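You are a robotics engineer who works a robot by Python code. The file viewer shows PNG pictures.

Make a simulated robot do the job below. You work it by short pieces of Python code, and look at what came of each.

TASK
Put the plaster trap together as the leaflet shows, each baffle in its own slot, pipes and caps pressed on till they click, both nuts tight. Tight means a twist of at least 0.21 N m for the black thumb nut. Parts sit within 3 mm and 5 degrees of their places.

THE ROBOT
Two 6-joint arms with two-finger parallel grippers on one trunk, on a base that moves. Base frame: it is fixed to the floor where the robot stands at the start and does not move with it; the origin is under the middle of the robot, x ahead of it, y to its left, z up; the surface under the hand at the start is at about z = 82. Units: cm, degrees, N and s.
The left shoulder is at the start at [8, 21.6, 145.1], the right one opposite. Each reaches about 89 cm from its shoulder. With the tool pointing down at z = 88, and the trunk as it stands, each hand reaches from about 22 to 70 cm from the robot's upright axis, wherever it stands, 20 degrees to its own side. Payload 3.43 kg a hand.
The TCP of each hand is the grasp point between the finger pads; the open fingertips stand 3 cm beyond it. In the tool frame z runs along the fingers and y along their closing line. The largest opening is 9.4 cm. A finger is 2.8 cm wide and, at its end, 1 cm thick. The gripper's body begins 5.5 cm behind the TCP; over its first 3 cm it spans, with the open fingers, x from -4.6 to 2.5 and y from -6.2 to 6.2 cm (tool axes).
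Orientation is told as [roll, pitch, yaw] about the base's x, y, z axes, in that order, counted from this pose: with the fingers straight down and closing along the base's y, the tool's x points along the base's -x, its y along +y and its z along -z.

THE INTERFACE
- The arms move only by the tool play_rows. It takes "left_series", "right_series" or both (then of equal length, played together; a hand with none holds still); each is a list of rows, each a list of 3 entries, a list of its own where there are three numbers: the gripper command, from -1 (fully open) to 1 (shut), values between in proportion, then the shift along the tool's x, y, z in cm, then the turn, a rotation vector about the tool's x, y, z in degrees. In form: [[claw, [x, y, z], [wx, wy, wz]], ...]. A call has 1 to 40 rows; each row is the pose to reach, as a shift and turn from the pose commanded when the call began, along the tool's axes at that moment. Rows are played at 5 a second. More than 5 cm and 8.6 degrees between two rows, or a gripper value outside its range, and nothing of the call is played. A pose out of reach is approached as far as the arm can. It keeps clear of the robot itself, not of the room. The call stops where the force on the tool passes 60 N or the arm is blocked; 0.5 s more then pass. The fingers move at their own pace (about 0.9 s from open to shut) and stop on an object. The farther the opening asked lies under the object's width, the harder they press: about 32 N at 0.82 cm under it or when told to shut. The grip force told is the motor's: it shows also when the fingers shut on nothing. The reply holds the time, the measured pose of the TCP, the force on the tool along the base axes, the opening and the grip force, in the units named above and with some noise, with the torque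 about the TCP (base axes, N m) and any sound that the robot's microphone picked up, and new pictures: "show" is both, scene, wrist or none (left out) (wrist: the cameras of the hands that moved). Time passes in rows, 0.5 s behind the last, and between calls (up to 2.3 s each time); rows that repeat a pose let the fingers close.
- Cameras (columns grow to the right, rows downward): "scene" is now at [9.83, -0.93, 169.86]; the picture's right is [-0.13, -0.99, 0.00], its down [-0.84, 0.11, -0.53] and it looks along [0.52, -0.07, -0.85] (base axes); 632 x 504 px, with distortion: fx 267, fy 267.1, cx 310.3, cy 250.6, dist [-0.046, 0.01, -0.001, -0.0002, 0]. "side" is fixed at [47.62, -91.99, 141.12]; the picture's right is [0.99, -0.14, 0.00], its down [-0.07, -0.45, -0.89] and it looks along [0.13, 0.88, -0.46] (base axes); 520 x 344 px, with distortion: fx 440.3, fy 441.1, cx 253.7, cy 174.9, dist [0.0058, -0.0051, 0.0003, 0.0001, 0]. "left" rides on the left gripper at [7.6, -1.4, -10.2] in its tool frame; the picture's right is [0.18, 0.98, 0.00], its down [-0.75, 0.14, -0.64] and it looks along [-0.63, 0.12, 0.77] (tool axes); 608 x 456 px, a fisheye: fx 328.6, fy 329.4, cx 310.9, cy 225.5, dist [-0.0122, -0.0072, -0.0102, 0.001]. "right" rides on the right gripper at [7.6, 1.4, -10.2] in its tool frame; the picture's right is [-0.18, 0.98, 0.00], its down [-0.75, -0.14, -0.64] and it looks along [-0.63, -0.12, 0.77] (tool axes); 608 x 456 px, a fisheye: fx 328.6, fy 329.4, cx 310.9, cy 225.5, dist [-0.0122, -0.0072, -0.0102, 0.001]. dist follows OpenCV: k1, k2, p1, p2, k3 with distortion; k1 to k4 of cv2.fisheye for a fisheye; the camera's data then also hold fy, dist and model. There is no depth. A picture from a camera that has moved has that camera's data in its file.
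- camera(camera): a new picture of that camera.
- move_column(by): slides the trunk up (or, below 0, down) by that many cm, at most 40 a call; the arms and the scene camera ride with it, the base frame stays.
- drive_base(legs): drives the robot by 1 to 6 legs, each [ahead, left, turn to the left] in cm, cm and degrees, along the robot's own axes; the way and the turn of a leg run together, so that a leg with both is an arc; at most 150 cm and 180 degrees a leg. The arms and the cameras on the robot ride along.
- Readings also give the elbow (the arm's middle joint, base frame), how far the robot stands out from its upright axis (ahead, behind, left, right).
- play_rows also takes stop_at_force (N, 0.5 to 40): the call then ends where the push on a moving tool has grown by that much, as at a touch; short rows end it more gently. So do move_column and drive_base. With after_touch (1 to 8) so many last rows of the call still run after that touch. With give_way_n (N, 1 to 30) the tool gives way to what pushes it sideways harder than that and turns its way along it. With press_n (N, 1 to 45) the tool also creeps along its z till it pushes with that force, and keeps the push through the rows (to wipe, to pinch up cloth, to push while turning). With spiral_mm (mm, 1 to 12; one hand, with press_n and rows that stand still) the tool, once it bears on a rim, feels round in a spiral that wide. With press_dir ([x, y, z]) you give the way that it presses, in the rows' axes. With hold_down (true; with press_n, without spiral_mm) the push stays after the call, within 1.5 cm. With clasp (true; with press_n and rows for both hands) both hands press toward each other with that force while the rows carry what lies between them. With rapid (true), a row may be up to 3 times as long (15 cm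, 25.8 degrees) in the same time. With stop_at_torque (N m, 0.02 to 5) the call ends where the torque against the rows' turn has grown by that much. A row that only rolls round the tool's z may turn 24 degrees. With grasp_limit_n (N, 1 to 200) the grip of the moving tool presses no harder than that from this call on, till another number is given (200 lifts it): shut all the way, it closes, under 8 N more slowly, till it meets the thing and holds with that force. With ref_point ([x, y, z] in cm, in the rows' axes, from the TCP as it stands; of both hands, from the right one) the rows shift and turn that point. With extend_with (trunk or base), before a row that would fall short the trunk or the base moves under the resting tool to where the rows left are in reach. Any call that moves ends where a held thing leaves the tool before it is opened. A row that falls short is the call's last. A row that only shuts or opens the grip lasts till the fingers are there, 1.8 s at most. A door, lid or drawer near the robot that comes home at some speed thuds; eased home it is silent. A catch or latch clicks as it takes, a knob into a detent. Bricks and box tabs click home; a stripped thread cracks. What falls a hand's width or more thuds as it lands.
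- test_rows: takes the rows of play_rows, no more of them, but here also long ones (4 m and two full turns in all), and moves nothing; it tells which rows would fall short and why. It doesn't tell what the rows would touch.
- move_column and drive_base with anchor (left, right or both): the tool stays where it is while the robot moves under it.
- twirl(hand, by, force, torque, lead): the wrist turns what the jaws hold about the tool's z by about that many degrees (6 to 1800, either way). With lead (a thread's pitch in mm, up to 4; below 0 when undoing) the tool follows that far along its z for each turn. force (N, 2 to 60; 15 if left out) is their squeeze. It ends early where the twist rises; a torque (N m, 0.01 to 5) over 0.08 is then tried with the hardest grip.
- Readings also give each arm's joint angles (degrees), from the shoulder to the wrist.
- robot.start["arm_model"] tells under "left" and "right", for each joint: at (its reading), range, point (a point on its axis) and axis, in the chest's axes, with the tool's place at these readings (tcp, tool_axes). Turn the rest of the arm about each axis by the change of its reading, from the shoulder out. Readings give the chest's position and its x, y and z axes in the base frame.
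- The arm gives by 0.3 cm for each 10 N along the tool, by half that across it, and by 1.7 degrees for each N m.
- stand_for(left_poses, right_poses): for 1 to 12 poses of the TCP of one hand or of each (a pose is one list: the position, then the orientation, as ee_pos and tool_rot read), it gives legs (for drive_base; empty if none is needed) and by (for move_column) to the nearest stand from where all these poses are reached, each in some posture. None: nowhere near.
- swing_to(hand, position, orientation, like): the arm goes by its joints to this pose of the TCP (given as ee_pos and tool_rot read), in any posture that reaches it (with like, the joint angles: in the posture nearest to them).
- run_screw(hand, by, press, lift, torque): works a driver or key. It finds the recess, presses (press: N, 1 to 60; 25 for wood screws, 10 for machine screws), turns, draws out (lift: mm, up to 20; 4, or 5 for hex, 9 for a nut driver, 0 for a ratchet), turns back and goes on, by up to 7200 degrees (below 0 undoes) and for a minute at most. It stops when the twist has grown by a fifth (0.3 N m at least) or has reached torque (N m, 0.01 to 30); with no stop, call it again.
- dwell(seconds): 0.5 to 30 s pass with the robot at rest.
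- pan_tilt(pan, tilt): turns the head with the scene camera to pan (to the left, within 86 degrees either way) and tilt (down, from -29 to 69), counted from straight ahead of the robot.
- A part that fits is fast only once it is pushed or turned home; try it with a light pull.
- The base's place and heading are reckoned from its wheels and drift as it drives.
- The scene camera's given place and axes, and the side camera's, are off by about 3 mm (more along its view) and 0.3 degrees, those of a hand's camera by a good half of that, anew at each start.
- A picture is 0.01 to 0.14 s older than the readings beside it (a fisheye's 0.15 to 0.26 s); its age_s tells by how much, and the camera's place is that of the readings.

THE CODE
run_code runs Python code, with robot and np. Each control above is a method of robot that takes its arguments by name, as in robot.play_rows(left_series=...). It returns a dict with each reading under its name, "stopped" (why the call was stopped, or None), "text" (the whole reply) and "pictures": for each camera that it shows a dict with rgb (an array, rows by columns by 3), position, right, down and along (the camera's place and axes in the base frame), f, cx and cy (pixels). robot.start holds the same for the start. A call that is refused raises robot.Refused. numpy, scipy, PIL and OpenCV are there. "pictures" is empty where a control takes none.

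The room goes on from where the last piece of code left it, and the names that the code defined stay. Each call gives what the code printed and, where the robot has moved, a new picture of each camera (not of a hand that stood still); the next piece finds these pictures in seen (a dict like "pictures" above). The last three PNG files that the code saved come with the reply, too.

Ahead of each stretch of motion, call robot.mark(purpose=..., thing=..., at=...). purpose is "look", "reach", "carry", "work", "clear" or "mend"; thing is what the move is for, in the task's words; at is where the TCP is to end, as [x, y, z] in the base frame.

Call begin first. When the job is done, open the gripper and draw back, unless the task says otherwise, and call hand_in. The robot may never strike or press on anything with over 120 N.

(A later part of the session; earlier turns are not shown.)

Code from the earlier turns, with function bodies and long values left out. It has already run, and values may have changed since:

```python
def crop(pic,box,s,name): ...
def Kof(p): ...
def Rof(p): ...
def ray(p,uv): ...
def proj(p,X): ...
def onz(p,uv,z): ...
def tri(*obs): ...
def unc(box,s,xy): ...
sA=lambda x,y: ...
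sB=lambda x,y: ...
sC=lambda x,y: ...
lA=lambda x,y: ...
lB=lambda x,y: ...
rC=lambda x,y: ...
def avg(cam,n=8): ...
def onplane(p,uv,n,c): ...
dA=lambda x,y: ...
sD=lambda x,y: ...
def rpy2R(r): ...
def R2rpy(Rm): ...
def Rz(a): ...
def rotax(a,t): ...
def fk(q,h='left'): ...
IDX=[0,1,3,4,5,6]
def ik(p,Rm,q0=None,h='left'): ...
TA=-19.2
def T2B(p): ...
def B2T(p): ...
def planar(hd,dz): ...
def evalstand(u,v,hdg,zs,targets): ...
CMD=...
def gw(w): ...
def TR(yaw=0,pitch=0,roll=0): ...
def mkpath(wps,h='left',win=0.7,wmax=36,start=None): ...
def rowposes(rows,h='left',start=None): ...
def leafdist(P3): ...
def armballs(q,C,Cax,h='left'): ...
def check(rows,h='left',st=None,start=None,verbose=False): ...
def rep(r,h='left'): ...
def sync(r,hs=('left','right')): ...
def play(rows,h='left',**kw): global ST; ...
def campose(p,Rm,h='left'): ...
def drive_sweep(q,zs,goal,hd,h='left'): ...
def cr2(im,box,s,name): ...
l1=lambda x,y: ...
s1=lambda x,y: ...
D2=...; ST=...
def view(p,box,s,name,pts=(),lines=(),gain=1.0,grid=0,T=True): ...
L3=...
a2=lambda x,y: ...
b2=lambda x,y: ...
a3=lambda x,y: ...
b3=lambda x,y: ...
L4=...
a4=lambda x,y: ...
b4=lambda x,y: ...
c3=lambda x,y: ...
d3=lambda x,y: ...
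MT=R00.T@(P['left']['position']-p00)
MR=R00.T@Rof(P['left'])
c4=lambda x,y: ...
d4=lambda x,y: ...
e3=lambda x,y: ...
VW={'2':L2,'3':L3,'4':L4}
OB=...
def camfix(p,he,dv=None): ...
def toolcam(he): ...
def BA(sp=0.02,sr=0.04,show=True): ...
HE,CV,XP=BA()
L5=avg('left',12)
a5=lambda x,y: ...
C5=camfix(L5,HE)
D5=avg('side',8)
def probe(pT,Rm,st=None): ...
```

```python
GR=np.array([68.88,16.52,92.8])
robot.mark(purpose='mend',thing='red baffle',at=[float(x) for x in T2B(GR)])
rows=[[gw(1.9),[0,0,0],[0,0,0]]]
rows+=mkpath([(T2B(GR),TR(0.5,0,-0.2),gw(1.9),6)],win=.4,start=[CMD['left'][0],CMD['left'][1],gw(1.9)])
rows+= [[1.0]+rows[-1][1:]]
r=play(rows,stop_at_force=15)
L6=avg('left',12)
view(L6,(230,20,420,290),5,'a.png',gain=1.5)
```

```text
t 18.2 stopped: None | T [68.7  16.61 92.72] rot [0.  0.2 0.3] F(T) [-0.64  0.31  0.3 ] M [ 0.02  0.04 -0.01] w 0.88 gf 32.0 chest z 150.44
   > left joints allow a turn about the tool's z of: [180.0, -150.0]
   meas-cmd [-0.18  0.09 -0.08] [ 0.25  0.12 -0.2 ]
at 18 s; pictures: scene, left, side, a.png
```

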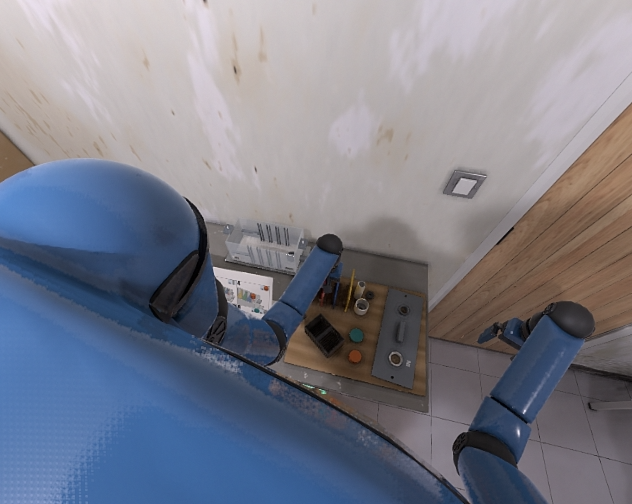

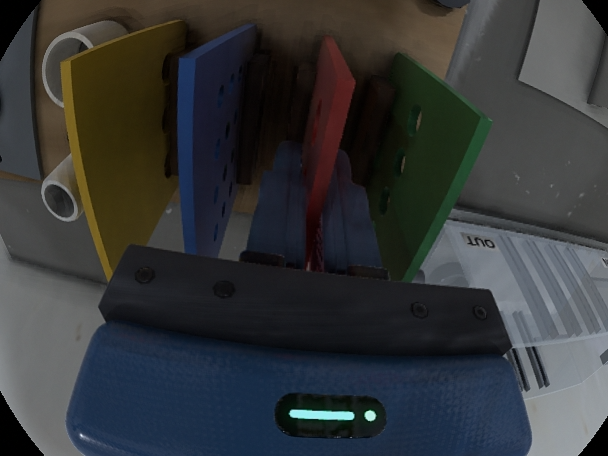

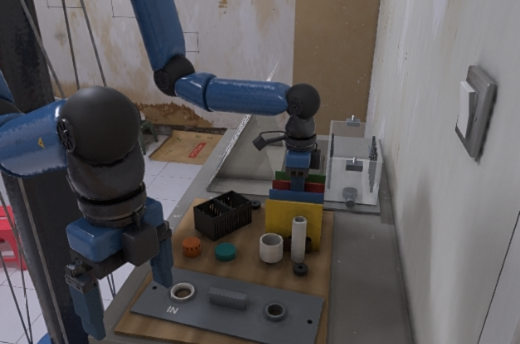

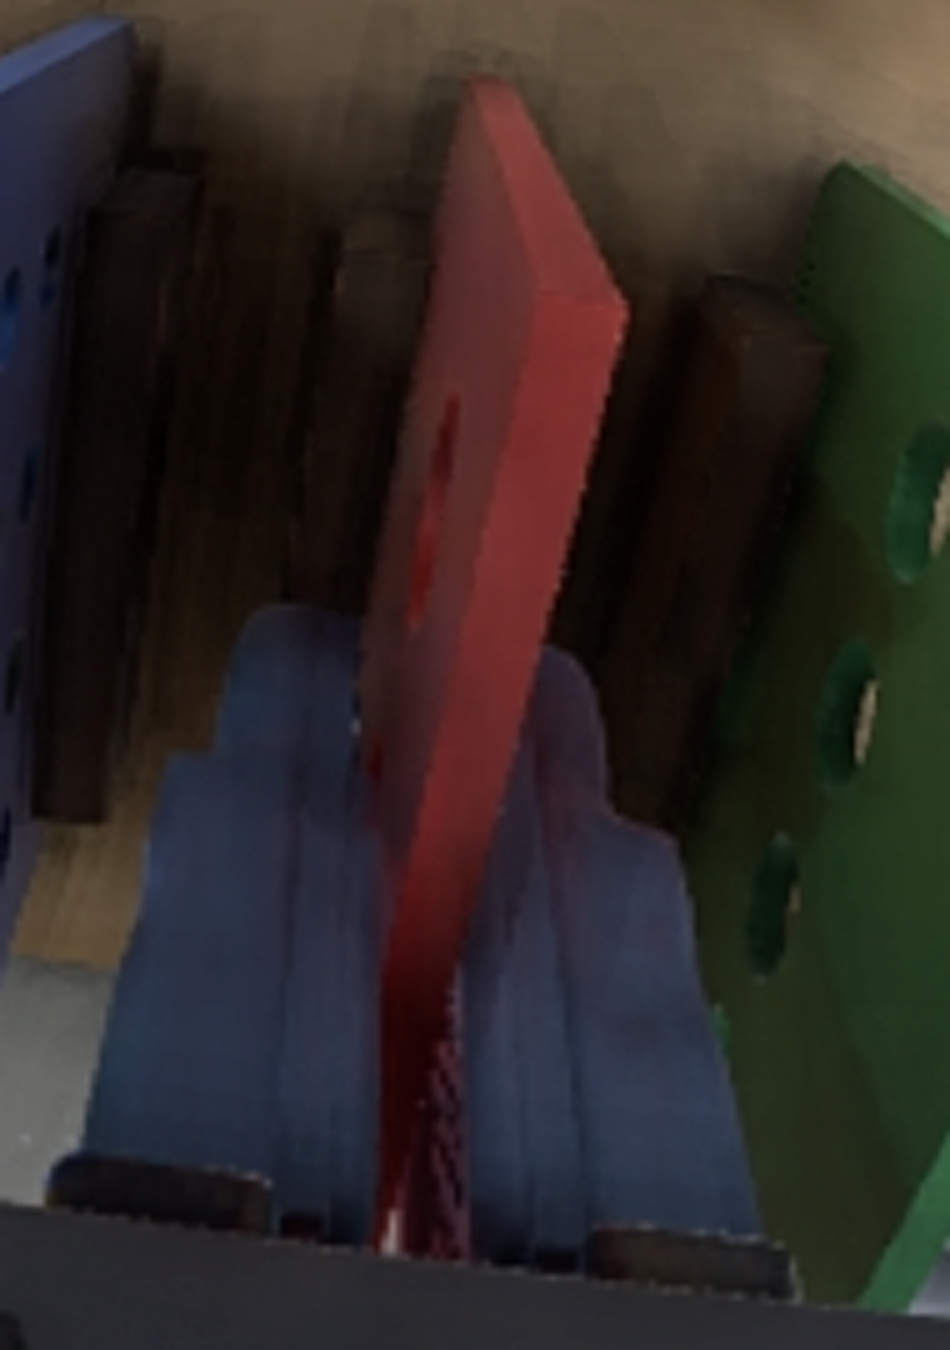

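```python
def toolT(p):
    Rt=Rof(p)@MR.T;return B2T(p['position']-Rt@MT),R2rpy(Rt)-[0,0,TA]
for p in (L3,L4,L5,L6): print(toolT(p))
b5=lambda x,y:unc((400,170),6,(x,y)); c5=lambda x,y:unc((0,0),4.5,(x,y))
VW['5']=L5
for k,uv in dict(yN=c5(441,216),bN=c5(940,213),pipe=c5(354,808),lidhole=c5(43,668),lidcorner=c5(229,762),spot1=c5(791,887),spot2=b5(1024,78),spot3=b5(843,20),spot4=b5(1105,28),spot5=b5(957,188),spot6=b5(703,56),blkLa=b5(1165,1035),ledge=b5(980,928)).items(): OB[k]['5']=uv
OB['rib1a']={'4':c4(457,827),'5':b5(809,1219)}
OB['rib1b']={'4':c4(517,824),'5':b5(845,1213)}
OB['rib2b']={'2':b2(1319,206),'4':c4(342,827),'5':b5(729,1233)}
OB['n4a']={'3':d3(51,197),'4':c4(337,207),'5':b5(808,888)}
OB['n4b']={'3':d3(159,224),'4':c4(429,213),'5':b5(866,886)}
OB['n3a']={'3':d3(342,270),'4':c4(578,226),'5':b5(965,882)}
OB['n3b']={'3':d3(435,295),'4':c4(655,232),'5':b5(1010,878)}
OB['n2a']={'3':d3(598,345),'5':b5(1093,873)}
OB['n2b']={'3':d3(680,369),'5':b5(1128,869)}
OB['n1b']={'3':d3(877,435),'4':c4(1005,272)}
OB['cornerFL']={'4':c4(840,833),'5':b5(1062,1194)}
FING=[(a4(595,618),-1.23),(a4(848,663),1.23),(b3(555,652),-4.69),(a3(492,727),4.69)]
HE,CV,XP=BA()
for n,(x,y) in dict(r4a=(870,325),r4b=(940,306),r3a=(1071,269),r3b=(1133,250),r2a=(1259,219),r2b=(1319,206)).items(): print(n,B2T(onz(CV['2'],b2(x,y),XP['rib4a'][2])))
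```

```text
(array([ 75.46,  27.94, 106.55]), array([ 0.28, -1.94, -0.39]))
(array([ 68.83,  16.73, 100.54]), array([ 0.27, -0.13, -0.38]))
(array([68.83, 16.52, 94.79]), array([0.27, 0.08, 0.16]))
(array([68.93, 16.55, 92.68]), array([-0.11,  0.08,  0.15]))
he [ 0.28 -0.06 -0.24 -0.13  0.03 -0.07] sd [0.07 0.04 0.08 0.09 0.11 0.12] fing [1.52 3.02 0.1 ] cost 36.1 n 97
[[ 0.    0.01 -0.   -0.    0.    0.02]
 [-0.02 -0.01  0.01 -0.08  0.01 -0.01]
 [ 0.03  0.03  0.    0.12 -0.03  0.01]
 [-0.01 -0.03 -0.01 -0.    0.02 -0.01]]
bF [74.72 12.11 94.37] [0.06 0.06 0.11] [0.6, 0.5, 0.2]
rF [74.69 16.6  94.38] [0.06 0.04 0.1 ] [0.4, 0.3, 0.1]
gF [74.71 21.12 94.37] [0.07 0.09 0.19] [0.0, 0.0]
yF [74.81  7.6  94.32] [0.07 0.07 0.12] [0.1, 0.1, 0.2]
yN [62.99  7.58 94.36] [0.06 0.08 0.14] [0.1, 0.1, 0.1]
bN [62.96 12.07 94.36] [0.06 0.05 0.13] [0.5, 0.5, 0.2]
sR [81.41 27.78 96.15] [0.11 0.07 0.16] [0.1, 0.1]
sL [80.95 57.83 96.59] [0.25 0.25 0.2 ] [0.3, 0.4]
blk [83.27 26.38 94.86] [0.13 0.08 0.19] [0.2, 0.1]
rib4a [87.32 35.71 93.95] [0.18 0.07 0.18] [0.3, 0.3]
rib4b [87.27 36.99 94.06] [0.19 0.07 0.18] [0.2, 0.2]
corner [88.03 29.31 94.73] [0.18 0.09 0.19] [0.1, 0.1]
lidhole [ 74.39 -13.49  83.41] [0.09 0.26 0.24] [0.2, 0.1, 0.1, 0.2]
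lidcorner [76.42 -7.1  83.49] [0.08 0.19 0.21] [0.1, 0.5, 0.2, 0.5]
collar [ 68.34 -13.07  84.21] [0.12 0.56 0.51] [0.6, 0.3]
pipe [70.45  4.12 92.51] [0.06 0.08 0.12] [0.3, 0.1, 0.3, 0.2]
spot1 [79.11  6.01 81.73] [0.08 0.09 0.17] [0.2, 0.1, 0.1, 0.1]
spot2 [68.99 45.13 81.95] [0.11 0.11 0.16] [0.3, 0.2, 0.1]
spot3 [69.23 39.72 82.  ] [0.09 0.09 0.15] [0.0, 0.2, 0.2]
spot4 [67.39 46.54 82.02] [0.11 0.12 0.16] [0.3, 0.3, 0.3]
spot5 [71.55 45.04 81.94] [0.11 0.11 0.16] [0.1, 0.2, 0.1]
spot6 [70.64 37.18 81.98] [0.09 0.08 0.15] [0.1, 0.1, 0.0]
spot7 [90.67 67.09 82.05] [0.42 0.36 0.36] [0.1, 0.1]
plateR [73.75 26.34 82.59] [0.08 0.05 0.17] [0.1, 0.1]
plateL [73.4  59.23 82.78] [0.19 0.25 0.26] [0.1, 0.1]
blkLa [82.84 56.46 93.71] [0.19 0.17 0.16] [0.2, 0.2, 0.2]
blkLb [79.   56.47 93.69] [0.22 0.23 0.2 ] [0.4, 0.5]
ledge [85.74 55.48 88.34] [0.21 0.17 0.18] [0.4, 0.1, 0.4]
rib1a [87.01 46.76 94.35] [0.5  0.31 0.23] [0.0, 0.0]
rib1b [87.08 48.1  94.33] [0.53 0.34 0.24] [0.3, 0.3]
rib2b [87.01 44.36 94.3 ] [0.13 0.08 0.12] [0.0, 0.5, 0.5]
n4a [75.79 35.53 94.35] [0.08 0.06 0.11] [0.2, 0.3, 0.5]
n4b [75.8  36.87 94.32] [0.09 0.06 0.11] [0.3, 0.1, 0.2]
n3a [75.76 39.24 94.33] [0.09 0.07 0.12] [0.3, 0.3, 0.4]
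n3b [75.76 40.56 94.3 ] [0.09 0.07 0.12] [0.2, 0.3, 0.1]
n2a [75.75 43.02 94.33] [0.1  0.09 0.13] [0.3, 0.4]
n2b [75.77 44.38 94.27] [0.11 0.09 0.13] [0.0, 0.0]
n1b [75.72 47.92 94.35] [0.14 0.13 0.16] [0.1, 0.1]
cornerFL [86.49 55.3  95.36] [0.63 0.5  0.25] [0.4, 0.4]
fing res [ 0.19  0.36  0.16 -0.06 -0.19  0.32 -0.17 -0.55]
r4a [87.35 35.71 93.95]
r4b [87.39 37.   93.95]
r3a [87.4  39.48 93.95]
r3b [87.34 40.7  93.95]
r2a [87.33 43.23 93.95]
r2b [87.34 44.48 93.95]
at 18 s; pictures: none, as the robot has not moved
```

```python
def resync(p):
    Rt=Rof(p)@MR.T;CMD['left'][0]=p['position']-Rt@MT;CMD['left'][1]=Rt
resync(L6)
HV=np.array([81.2,47.35,106.4])
robot.mark(purpose='carry',thing='red baffle',at=[float(x) for x in T2B((81.2,47.35,93))])
rows=mkpath([(T2B((68.93,16.55,98.5)),None,None,10),(T2B((77,17.5,107.8)),TR(.6,-2),None,18),(T2B((80.5,24,108.6)),TR(.6,0),None,18),(T2B((81.2,45,108.4)),TR(.6),None,18),(T2B(HV),TR(.6),None,8)])
o=check(rows)
print(np.array([B2T(p) for p,_ in rowposes(rows)]))
if o[:,7].min()>3 and o[:,4].min()>-114.9:
    r=play(rows)
    L7=avg('left',12);D7=avg('side',8);print(toolT(L7))
    view(L7,(220,0,440,200),6,'a.png',gain=1.2)
    crop(D7,(300,90,420,230),8,'b.png')
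```

```text
20 rows; q min [   8.    7.   73.   -0. -114.  -20.] max [ 46.  33.  96.   0. -94.  16.] ikerr 0.00 leaflet 6.7 wall 6.0
[[ 68.93  16.55  92.76]
 [ 68.93  16.55  93.52]
 [ 68.93  16.55  95.18]
 [ 69.03  16.56  97.13]
 [ 69.91  16.67  99.34]
 [ 71.87  16.9  101.88]
 [ 74.15  17.18 104.51]
 [ 76.34  17.9  106.79]
 [ 78.23  19.94 108.  ]
 [ 79.72  22.98 108.42]
 [ 80.49  26.32 108.56]
 [ 80.69  29.84 108.55]
 [ 80.81  33.38 108.51]
 [ 80.93  36.92 108.48]
 [ 81.05  40.45 108.44]
 [ 81.15  43.65 108.27]
 [ 81.19  45.73 107.65]
 [ 81.2   46.84 106.84]
 [ 81.2   47.3  106.45]
 [ 81.2   47.35 106.4 ]]
t 22.6 stopped: None | T [ 80.86  47.39 106.49] rot [0.  0.  0.9] F(T) [ 0.51  0.07 -1.1 ] M [ 0.   -0.04  0.02] w 0.87 gf 32.3 chest z 150.44
   > left joints allow a turn about the tool's z of: [150.0, -190.0]
   meas-cmd [-0.33  0.04  0.09] [-0.  -0.   0.3]
(array([ 80.98,  47.28, 106.51]), array([0.  , 0.03, 0.77]))
at 23 s; pictures: scene, left, side, a.png, b.png
```

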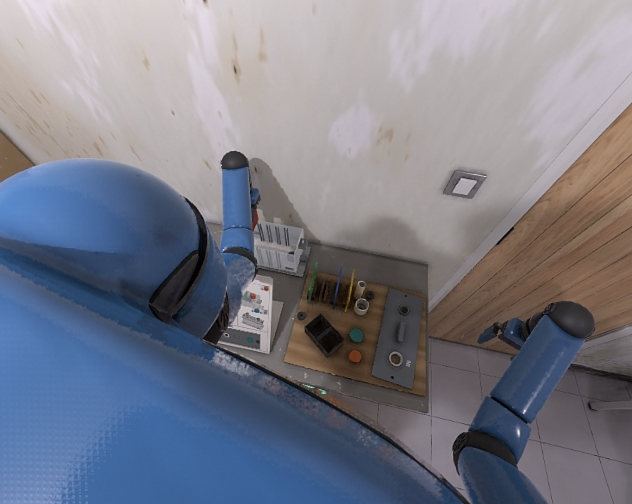

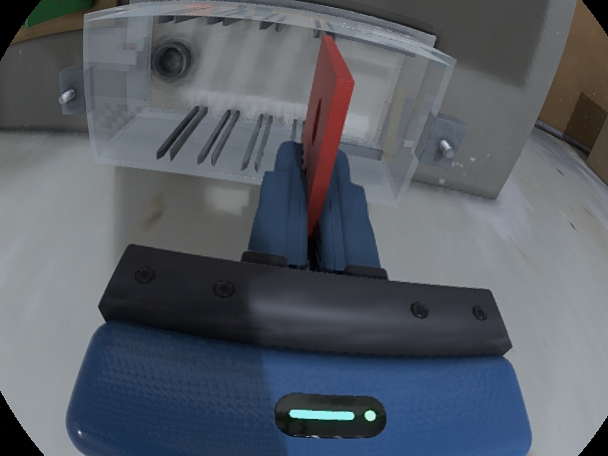

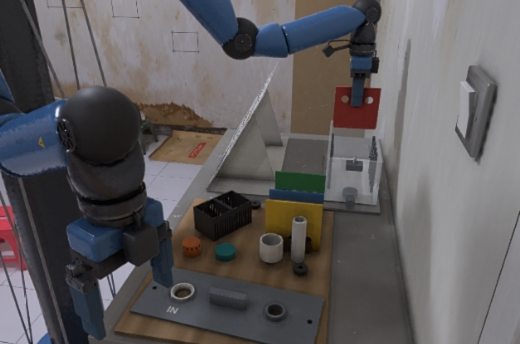

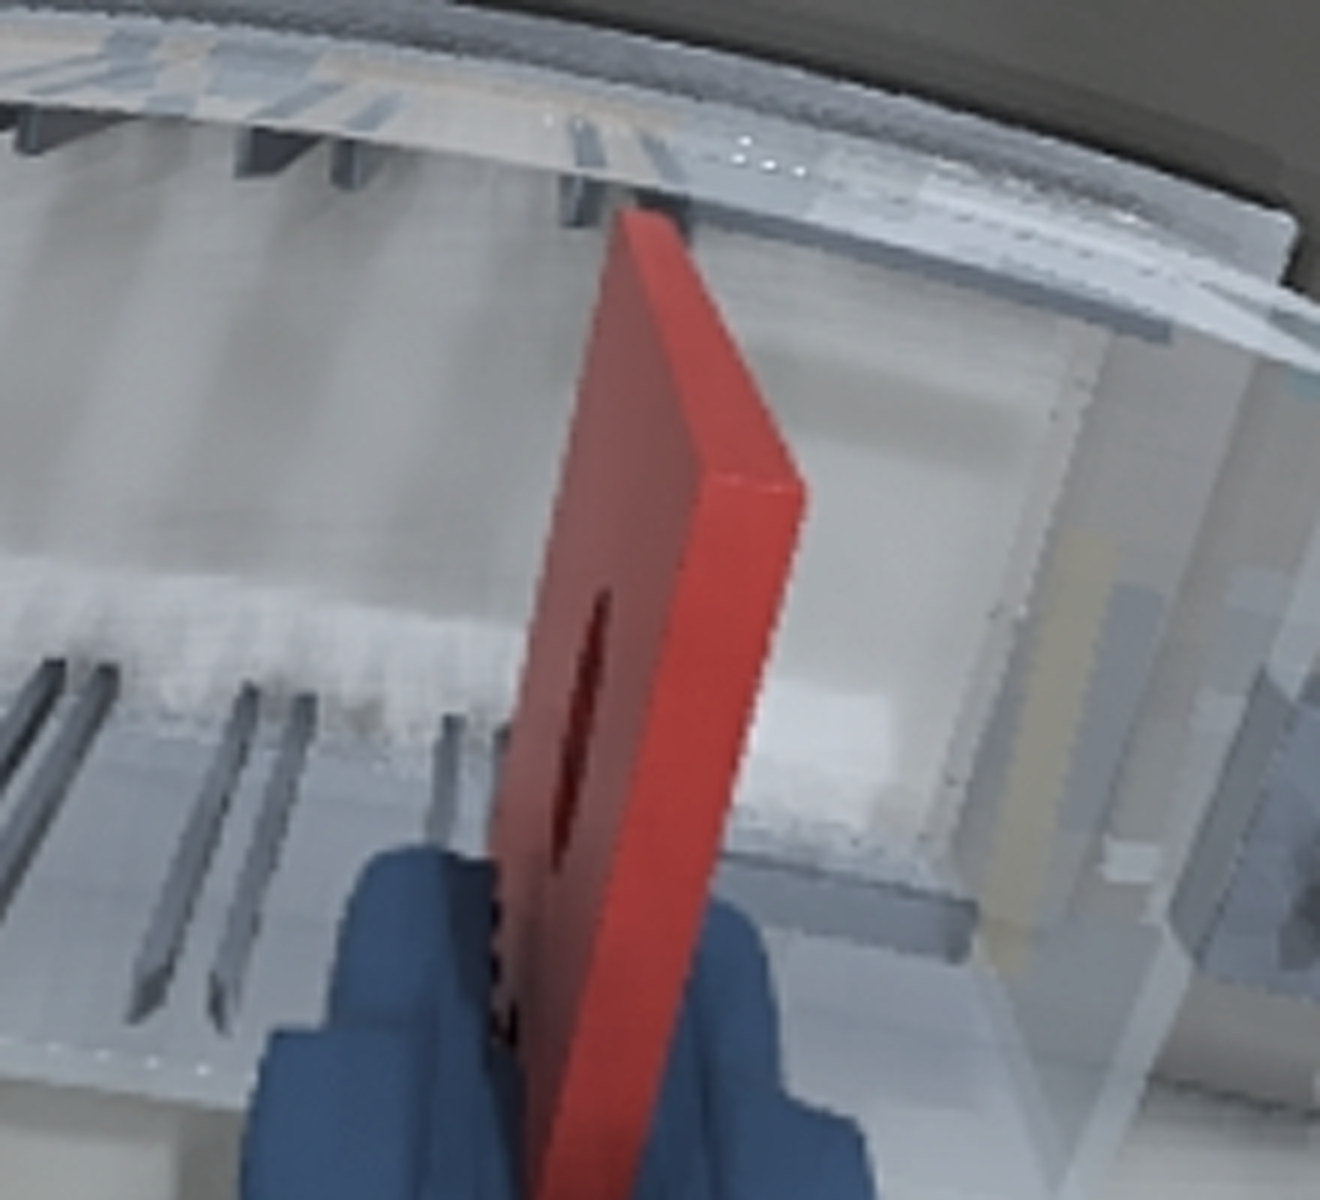

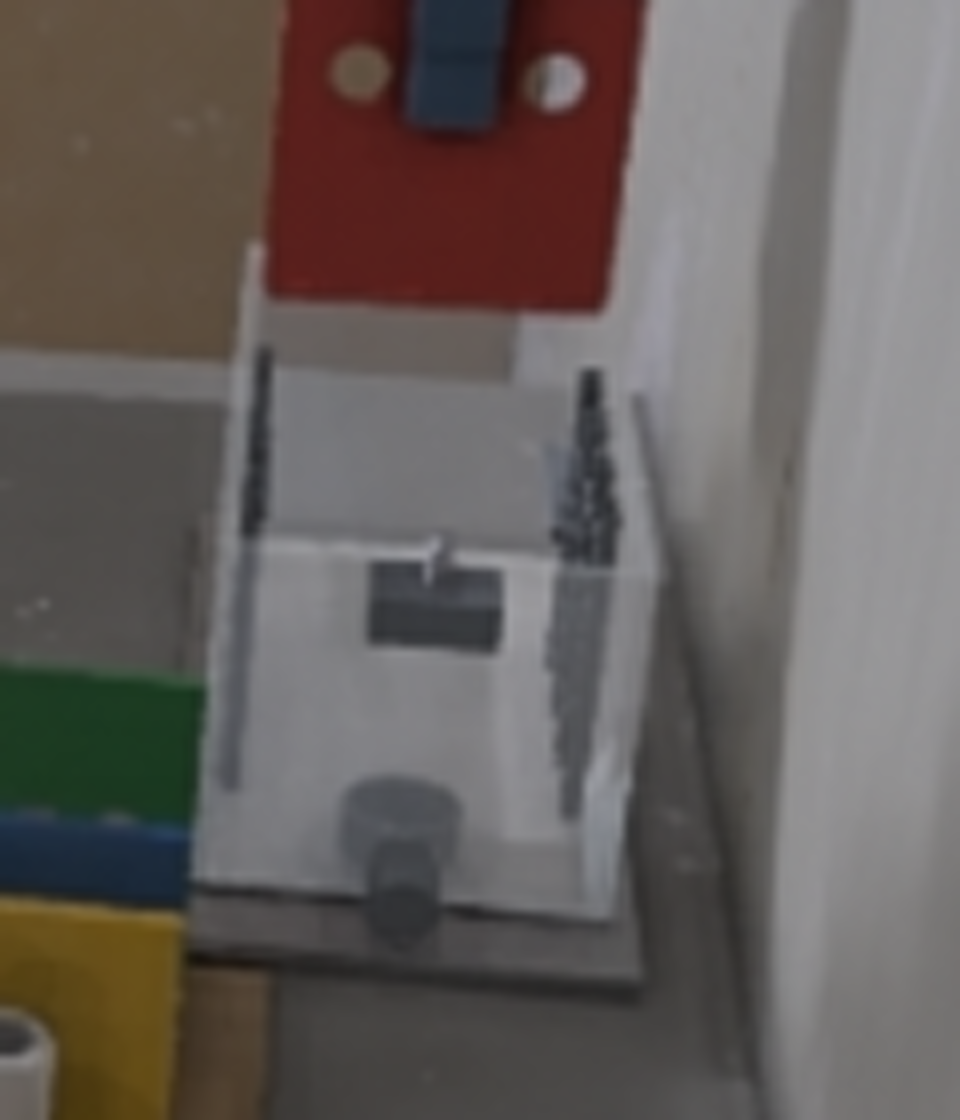

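```python
view(L7,(50,0,250,190),6.5,'a.png',gain=1.2)
view(L7,(350,20,520,215),6.5,'b.png',gain=1.2)
view(L7,(225,0,375,70),10,'c.png',gain=1.2)
```

```text
at 23 s; pictures: a.png, b.png, c.png
```

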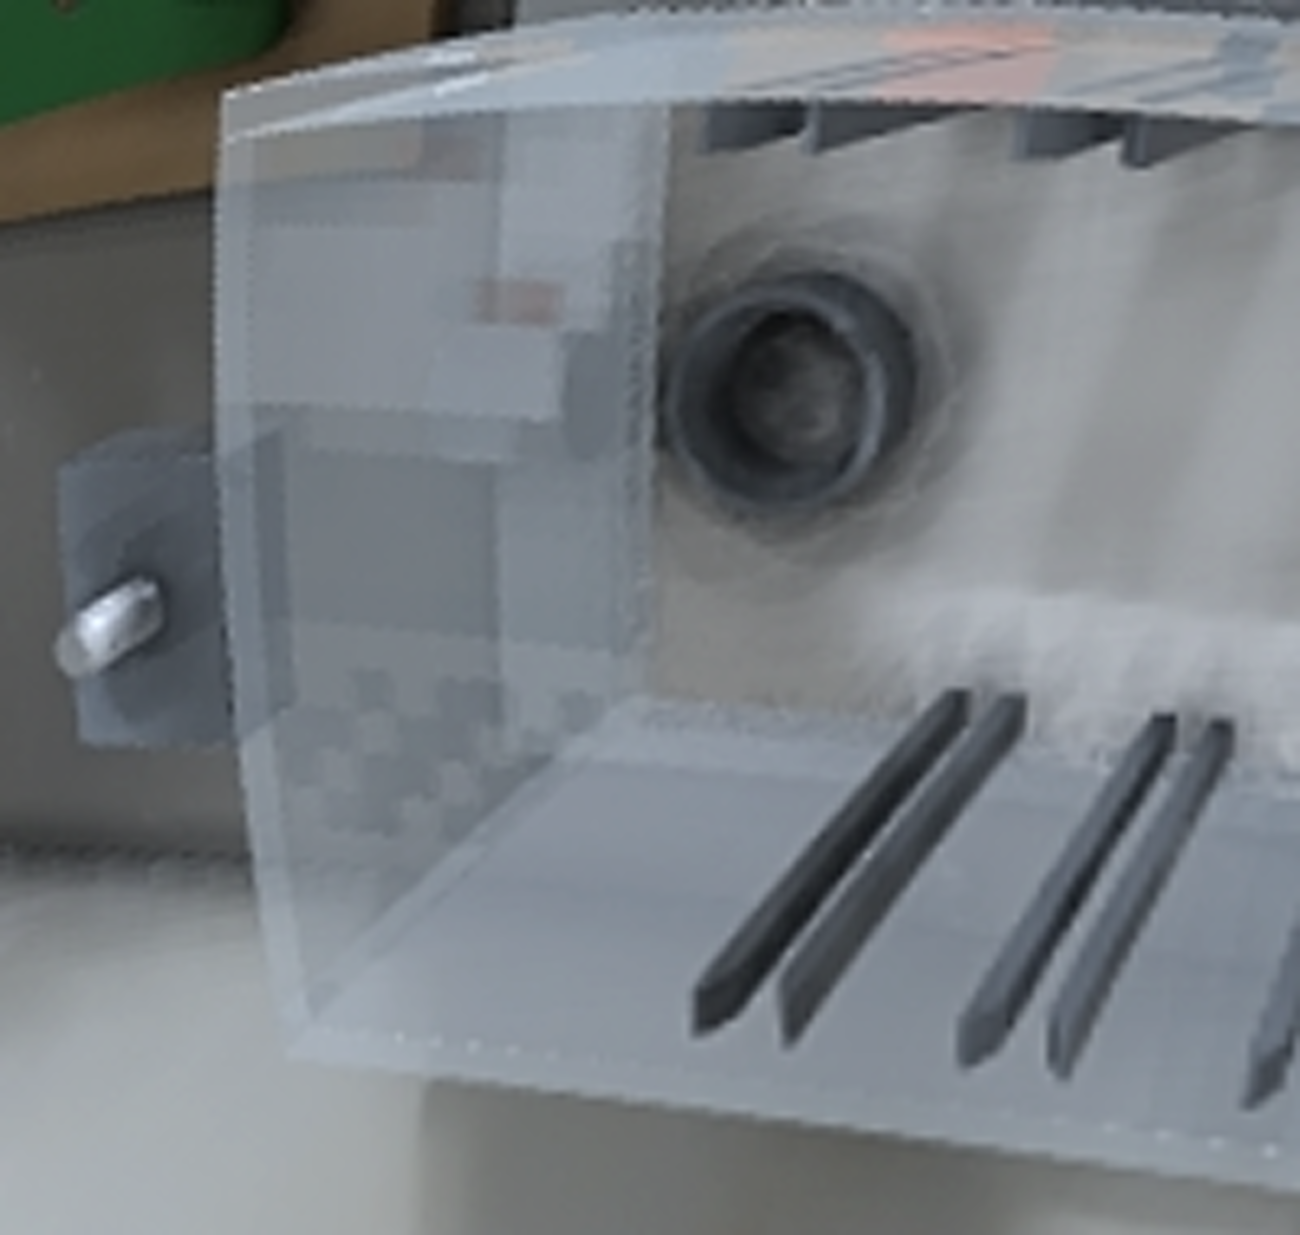

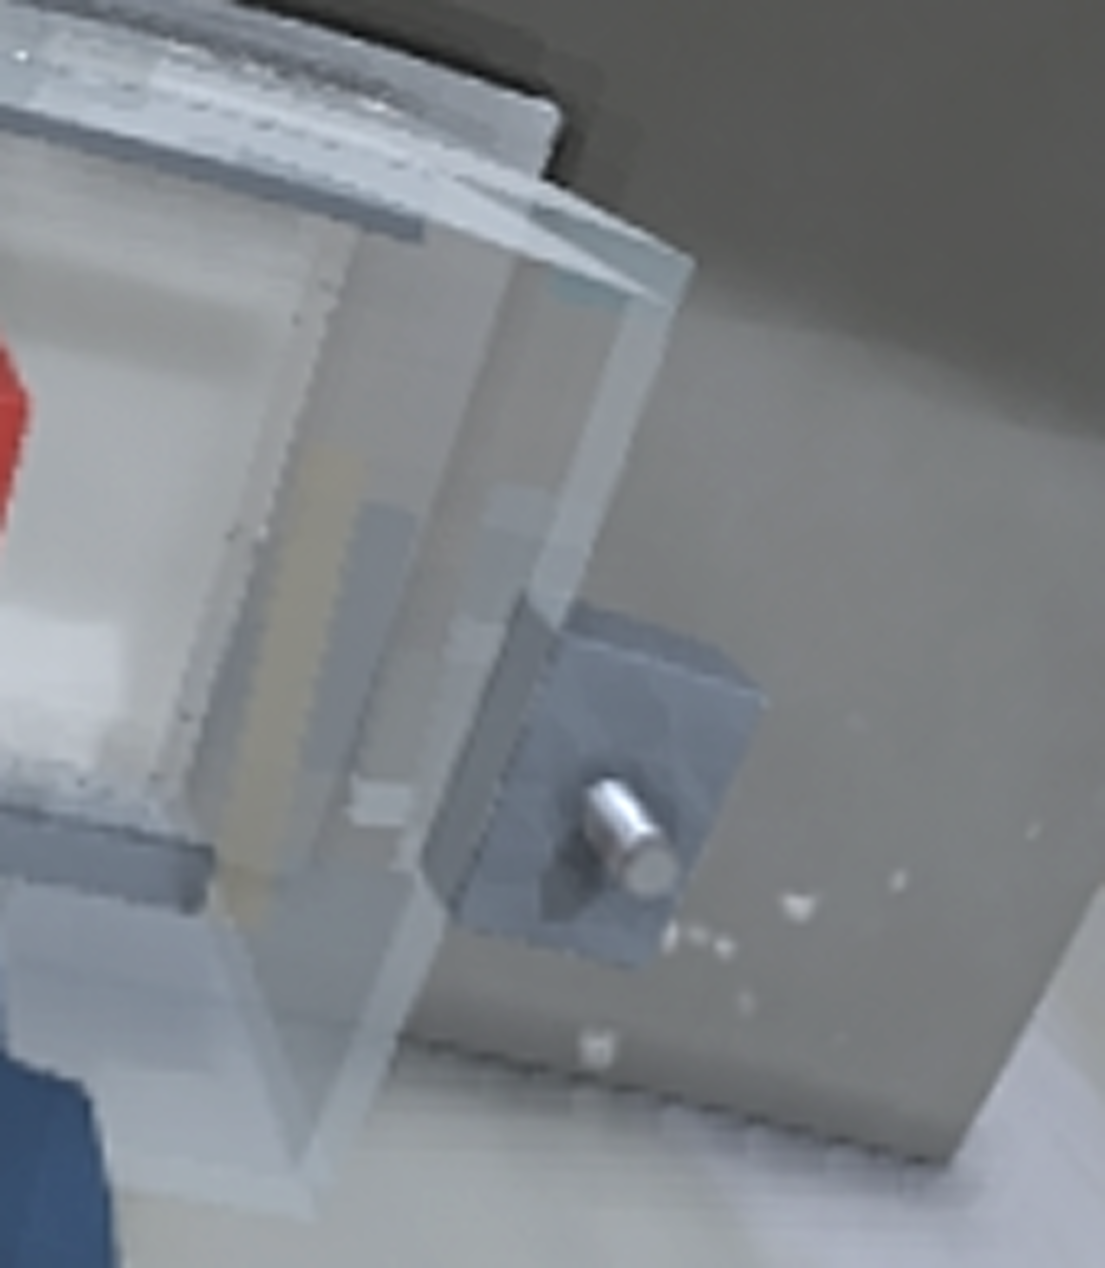

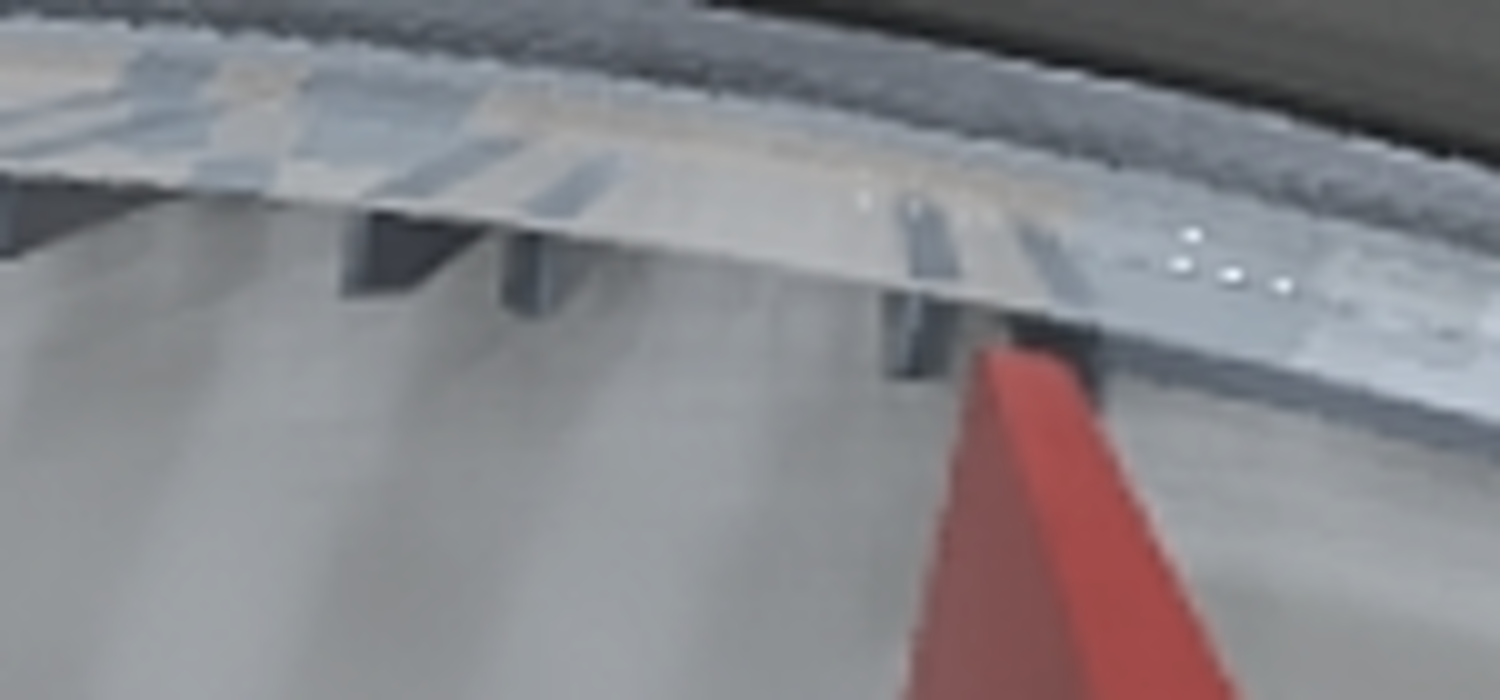

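```python
a7=lambda x,y:unc((50,0),6.5,(x,y)); b7=lambda x,y:unc((350,20),6.5,(x,y)); c7=lambda x,y:unc((225,0),10,(x,y))
VW['7']=L7
for k,uv in dict(sR=a7(80,650),sL=b7(652,870),blk=a7(82,745),corner=a7(289,1057),rib4a=a7(697,1038),rib4b=a7(788,1050),cornerFL=b7(313,1219),spot7=b7(597,1047),plateL=b7(560,107),blkLa=b7(419,868),blkLb=b7(527,592),ledge=b7(214,848),n4a=a7(706,153),n3a=a7(1020,159),n2a=c7(343,296),n4b=a7(820,153),n3b=a7(1146,166),n2b=c7(540,316)).items(): OB[k]['7']=uv
OB['cornerNL']={'3':d3(1299,528),'7':b7(695,261)}
OB['blkR2']={'3':b3(897,750),'7':a7(58,468)}
OB['blkL2']={'3':d3(1247,793),'7':b7(766,697)}
OB['spot8']={'3':d3(1047,745),'7':b7(899,880)}
OB['sock']={'3':c3(525,310),'7':a7(777,398),'4':b4(252,953),'5':b5(267,605)}
HE,CV,XP=BA()
C=CV['7'];zr=XP['cornerNL'][2]
print('rim z',zr)
for n,uv in dict(NRo=a7(223,92),NRi=a7(254,137),FRo=a7(289,1057),FRi=a7(310,1025),NLo=b7(695,261),NLi=b7(668,305),FLo=b7(313,1219),FLi=b7(305,1183),nearin1=c7(700,258),nearin2=c7(1000,310),nearin3=a7(900,101)).items(): print(n,B2T(onz(C,uv,zr)))
for n,uv in dict(s1a=c7(888,378),s1a2=c7(925,378),s1a3=c7(950,372),s1b=c7(1100,400)).items(): print(n,B2T(onz(C,uv,XP['n2a'][2])))
zb=toolT(L7)[0][2]-10.15
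print('plate bottom near',B2T(onz(C,c7(983,351),zb)),B2T(onz(C,c7(1058,358),zb)),zb)
t7=lambda x,y:unc((220,0),6,(x,y))
print('plate top near',B2T(onz(C,t7(708,472),zb+11.85)),B2T(onz(C,t7(806,490),zb+11.85)))
```

```text
he [ 0.25 -0.05 -0.17 -0.15  0.05 -0.03] sd [0.06 0.03 0.07 0.08 0.1  0.07] fing [1.51 3.06 0.09] cost 128.4 n 142
[[ 0.   -0.   -0.01  0.01  0.   -0.01]
 [-0.02 -0.01  0.02 -0.08  0.02 -0.01]
 [ 0.02  0.03  0.01  0.12 -0.04 -0.  ]
 [-0.01 -0.02 -0.01  0.    0.02 -0.01]
 [ 0.    0.01 -0.01  0.   -0.01  0.02]]
bF [74.73 12.12 94.32] [0.06 0.05 0.11] [0.7, 0.6, 0.1]
rF [74.71 16.6  94.32] [0.06 0.04 0.1 ] [0.5, 0.5, 0.1]
gF [74.68 21.16 94.44] [0.06 0.08 0.19] [0.0, 0.0]
yF [74.81  7.61 94.26] [0.06 0.07 0.12] [0.0, 0.2, 0.1]
yN [63.01  7.61 94.32] [0.05 0.08 0.14] [0.2, 0.1, 0.2]
bN [62.97 12.09 94.33] [0.05 0.04 0.13] [0.5, 0.5, 0.2]
sR [81.26 27.78 96.35] [0.06 0.05 0.1 ] [0.4, 0.1, 0.2]
sL [81.03 57.9  96.49] [0.09 0.07 0.12] [0.3, 0.3, 0.0]
blk [83.18 26.38 94.96] [0.07 0.05 0.1 ] [0.2, 0.1, 0.1]
rib4a [87.15 35.61 94.17] [0.08 0.05 0.11] [0.4, 0.7, 0.5]
rib4b [87.16 36.91 94.19] [0.08 0.05 0.11] [0.2, 0.5, 0.3]
corner [87.85 29.3  94.86] [0.08 0.06 0.11] [0.1, 0.3, 0.4]
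lidhole [ 74.39 -13.48  83.33] [0.07 0.26 0.23] [0.1, 0.1, 0.1, 0.2]
lidcorner [76.42 -7.09 83.42] [0.07 0.18 0.2 ] [0.1, 0.5, 0.2, 0.4]
collar [ 68.34 -13.05  84.14] [0.1  0.55 0.49] [0.6, 0.3]
pipe [70.46  4.13 92.45] [0.06 0.08 0.12] [0.2, 0.1, 0.3, 0.2]
spot1 [79.12  6.02 81.67] [0.07 0.09 0.16] [0.3, 0.1, 0.1, 0.2]
spot2 [69.03 45.14 81.89] [0.08 0.1  0.14] [0.3, 0.2, 0.1]
spot3 [69.26 39.73 81.94] [0.07 0.07 0.13] [0.1, 0.2, 0.2]
spot4 [67.43 46.55 81.97] [0.08 0.1  0.14] [0.4, 0.3, 0.3]
spot5 [71.59 45.04 81.89] [0.09 0.09 0.14] [0.1, 0.2, 0.1]
spot6 [70.67 37.19 81.92] [0.07 0.07 0.13] [0.2, 0.1, 0.0]
spot7 [90.72 67.06 82.01] [0.16 0.12 0.19] [0.1, 0.1, 0.1]
plateR [73.77 26.35 82.51] [0.08 0.05 0.16] [0.2, 0.2]
plateL [73.44 59.18 82.77] [0.08 0.08 0.14] [0.1, 0.1, 0.1]
blkLa [82.92 56.48 93.63] [0.09 0.06 0.11] [0.5, 0.2, 0.1, 0.3]
blkLb [79.07 56.5  93.61] [0.08 0.06 0.12] [0.5, 0.5, 0.1]
ledge [85.82 55.63 88.19] [0.1  0.07 0.13] [0.2, 0.5, 0.8, 0.9]
rib1a [87.05 46.75 94.28] [0.5  0.3  0.22] [0.0, 0.0]
rib1b [87.12 48.09 94.27] [0.53 0.33 0.22] [0.3, 0.3]
rib2b [87.05 44.32 94.25] [0.12 0.06 0.11] [0.2, 0.6, 0.3]
n4a [75.85 35.57 94.24] [0.06 0.04 0.09] [0.4, 0.4, 0.4, 0.3]
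n4b [75.85 36.93 94.21] [0.06 0.04 0.09] [0.5, 0.1, 0.3, 0.5]
n3a [75.8  39.26 94.26] [0.06 0.04 0.09] [0.2, 0.4, 0.4, 0.1]
n3b [75.8 40.6 94.2] [0.06 0.04 0.09] [0.4, 0.1, 0.4, 0.4]
n2a [75.77 42.94 94.34] [0.06 0.04 0.09] [0.2, 0.8, 0.5]
n2b [75.75 44.25 94.31] [0.06 0.04 0.09] [0.5, 0.5, 0.2]
n1b [75.77 47.92 94.29] [0.12 0.12 0.14] [0.1, 0.1]
cornerFL [87.46 56.41 94.93] [0.14 0.08 0.13] [1.1, 1.6, 1.5]
cornerNL [74.4  56.39 95.06] [0.07 0.07 0.13] [0.2, 0.1]
blkR2 [79.31 26.31 94.9 ] [0.06 0.05 0.1 ] [0.1, 0.1]
blkL2 [79.02 59.3  95.  ] [0.1  0.09 0.15] [0.2, 0.1]
spot8 [87.04 75.27 77.71] [2.26 2.3  3.85] [8.6, 1.5]
sock [81.14 32.79 84.54] [0.07 0.05 0.1 ] [0.5, 0.5, 0.9, 1.0]
fing res [ 0.25  0.39  0.04 -0.1  -0.35  0.38 -0.09 -0.6 ]
rim z 95.05765309330326
NRo [74.59 29.27 95.06]
NRi [75.21 29.81 95.06]
FRo [87.68 29.46 95.06]
FRi [87.13 29.92 95.06]
NLo [74.4  56.38 95.06]
NLi [74.99 56.25 95.06]
FLo [87.53 56.33 95.06]
FLi [87.   56.02 95.06]
nearin1 [75.1  45.21 95.06]
nearin2 [75.07 47.14 95.06]
nearin3 [75.13 38.11 95.06]
s1a [75.76 46.56 94.34]
s1a2 [75.71 46.8  94.34]
s1a3 [75.63 46.95 94.34]
s1b [75.61 47.96 94.34]
plate bottom near [75.23 47.02 96.36] [75.18 47.46 96.36] 96.35746481249998
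plate top near [ 75.09  46.95 108.21] [ 75.07  47.39 108.21]
at 23 s; pictures: none, as the robot has not moved
```

```python
del OB['spot8']
resync(L7)
rows=mkpath([(T2B((81.0,47.30,105.6)),TR(.55),None,2.5),(T2B((81.0,47.30,92.6)),None,None,2.5)],win=.3)
o=check(rows)
r=play(rows,stop_at_force=7)
L8=avg('left',8);D8=avg('side',8);print(toolT(L8))
crop(D8,(150,20,420,230),5,'b.png')
```

```text
30 rows; q min [  46.   32.   45.   -0. -106.  -21.] max [ 46.  35.  73.  -0. -79. -20.] ikerr 0.00 leaflet 5.1 wall 6.2
t 29.3 stopped: stopped in row 30 (left hand): the force on the tool changed by as much as was asked; the commanded pose now lies on the row's line, as far along as the tool got | T [81.1  47.45 93.03] rot [0.  0.1 0.9] F(T) [-0.64  0.62  1.8 ] M [ 0.02  0.05 -0.02] w 0.87 gf 31.5 chest z 150.44
   > left joints allow a turn about the tool's z of: [150.0, -190.0]
   > stopped in row 30 (left hand): the force on the tool changed by as much as was asked; the commanded pose now lies on the row's line, as far along as the tool got
   meas-cmd [0. 0. 0.] [0. 0. 0.]
(array([81.12, 47.29, 93.21]), array([0.05, 0.05, 0.64]))
at 29 s; pictures: scene, left, side, b.png
```

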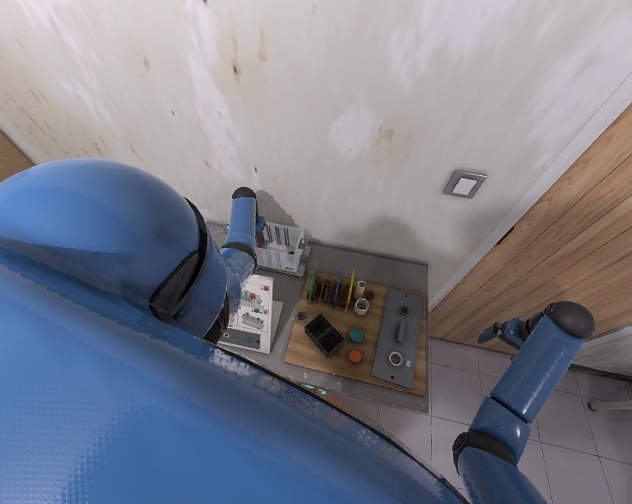

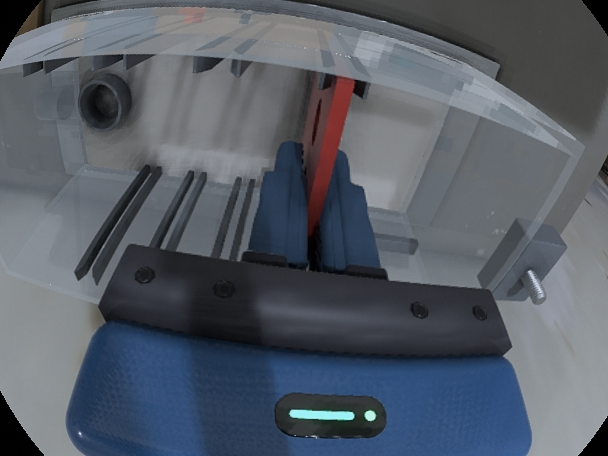

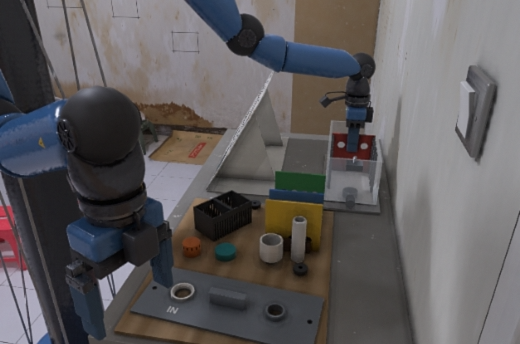

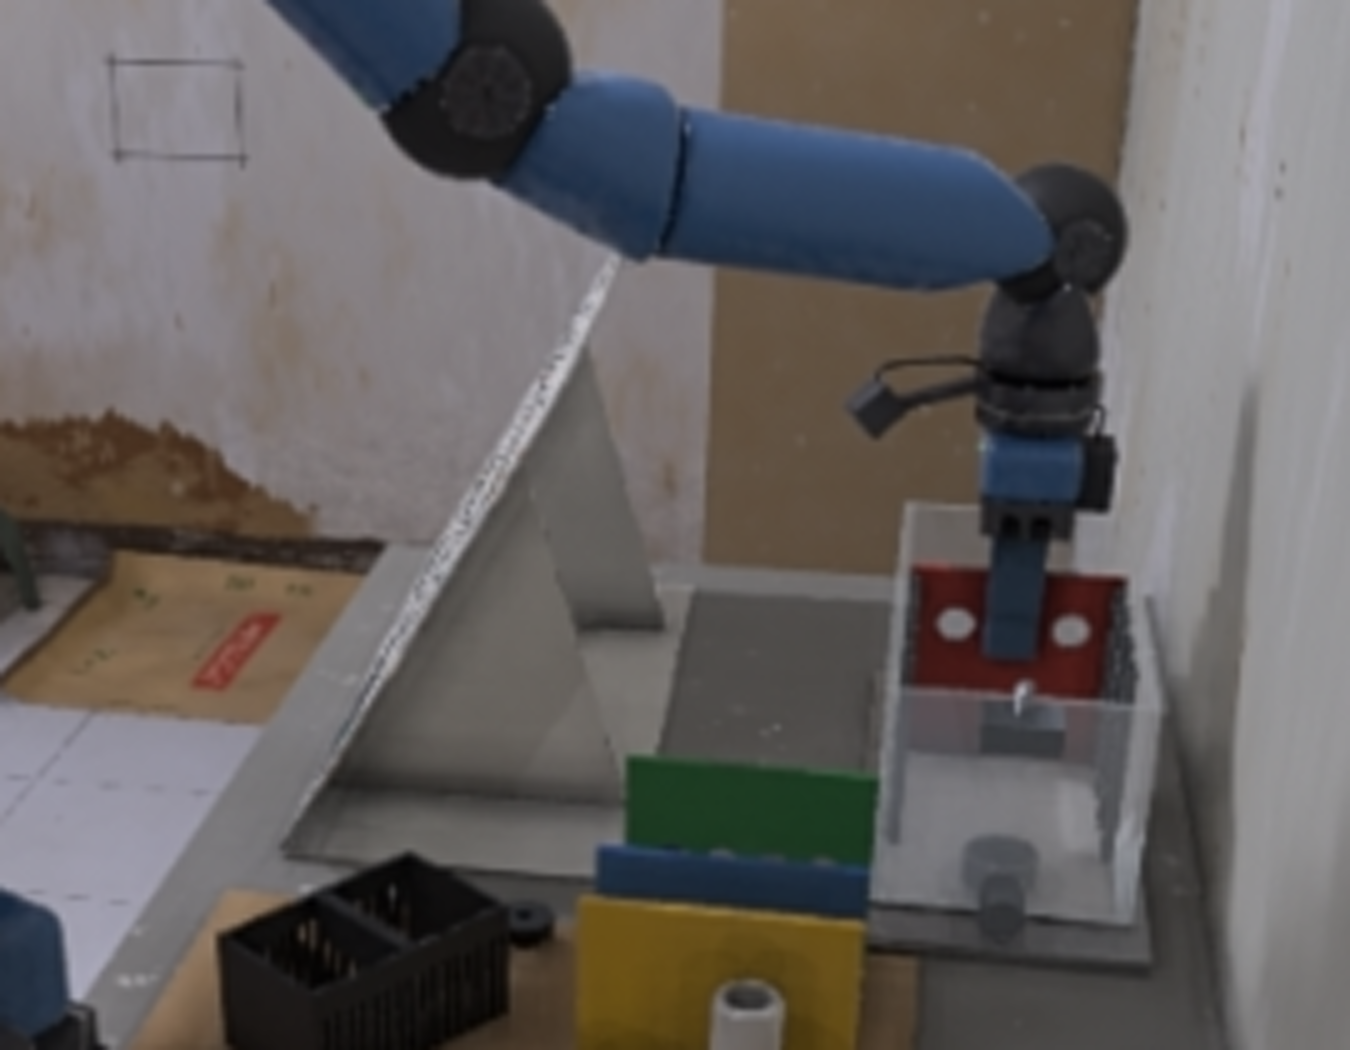

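```python
MT=np.array([7.61,-1.40,-10.23]);MR=Rz(0.12)@MR
print(MR.T.round(4).tolist())
for p in (L3,L4,L5,L6,L7,L8): print(toolT(p))
HE,CV,XP=BA(show=False)
for k in ('yN','yF','bN','bF','gF','rF','pipe','sock','sR','sL','n4a','n4b','n3a','n3b','n2a','n2b','rib4a','rib4b','cornerNL','corner','spot3'): print(k,XP[k])
a=T2B((30.3,27.9,0));b=T2B((81.1,47.3,0));n=np.cross(b-a,[0,0,1]);n/=np.linalg.norm(n)
for q in ((640,258),(570,222),(700,258),(487,92)): print(B2T(onplane(D8,unc((150,20),5,q),n,n@a)))
print(B2T(ST['left_elbow']))
```

```text
[[0.1843, 0.9829, 0.0], [-0.7535, 0.1412, -0.6421], [-0.631, 0.1183, 0.7666]]
(array([ 75.4 ,  28.01, 106.56]), array([ 0.28, -1.94, -0.27]))
(array([ 68.77,  16.8 , 100.56]), array([ 0.27, -0.13, -0.26]))
(array([68.77, 16.6 , 94.8 ]), array([0.27, 0.07, 0.28]))
(array([68.87, 16.62, 92.69]), array([-0.11,  0.08,  0.27]))
(array([ 80.92,  47.35, 106.52]), array([0.  , 0.03, 0.89]))
(array([81.06, 47.36, 93.23]), array([0.05, 0.05, 0.76]))
he [ 0.22  0.01 -0.25 -0.14  0.07 -0.05] sd [0.06 0.03 0.08 0.08 0.1  0.07] fing [1.41 3.03 0.1 ] cost 72.0 n 141
[[-0.    0.   -0.01  0.01  0.01 -0.01]
 [-0.02 -0.01  0.02 -0.09  0.01 -0.02]
 [ 0.03  0.03  0.01  0.11 -0.04 -0.  ]
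 [-0.01 -0.03 -0.01  0.    0.02 -0.01]
 [ 0.    0.01 -0.01  0.01 -0.    0.04]]
yN [63.04  7.67 94.4 ]
yF [74.84  7.67 94.35]
bN [63.   12.15 94.42]
bF [74.76 12.18 94.4 ]
gF [74.71 21.22 94.53]
rF [74.73 16.67 94.41]
pipe [70.49  4.2  92.54]
sock [81.16 32.85 84.61]
sR [81.29 27.84 96.42]
sL [81.04 57.97 96.57]
n4a [75.87 35.64 94.32]
n4b [75.87 36.99 94.28]
n3a [75.82 39.32 94.33]
n3b [75.82 40.67 94.28]
n2a [75.79 43.   94.42]
n2b [75.77 44.31 94.39]
rib4a [87.18 35.67 94.23]
rib4b [87.19 36.97 94.26]
cornerNL [74.41 56.45 95.14]
corner [87.88 29.36 94.93]
spot3 [69.28 39.79 82.02]
[ 60.03  39.25 113.21]
[ 56.63  37.95 115.17]
[ 62.96  40.37 113.07]
[ 52.73  36.47 121.6 ]
[ 52.7   36.35 122.73]
at 29 s; pictures: none, as the robot has not moved
```

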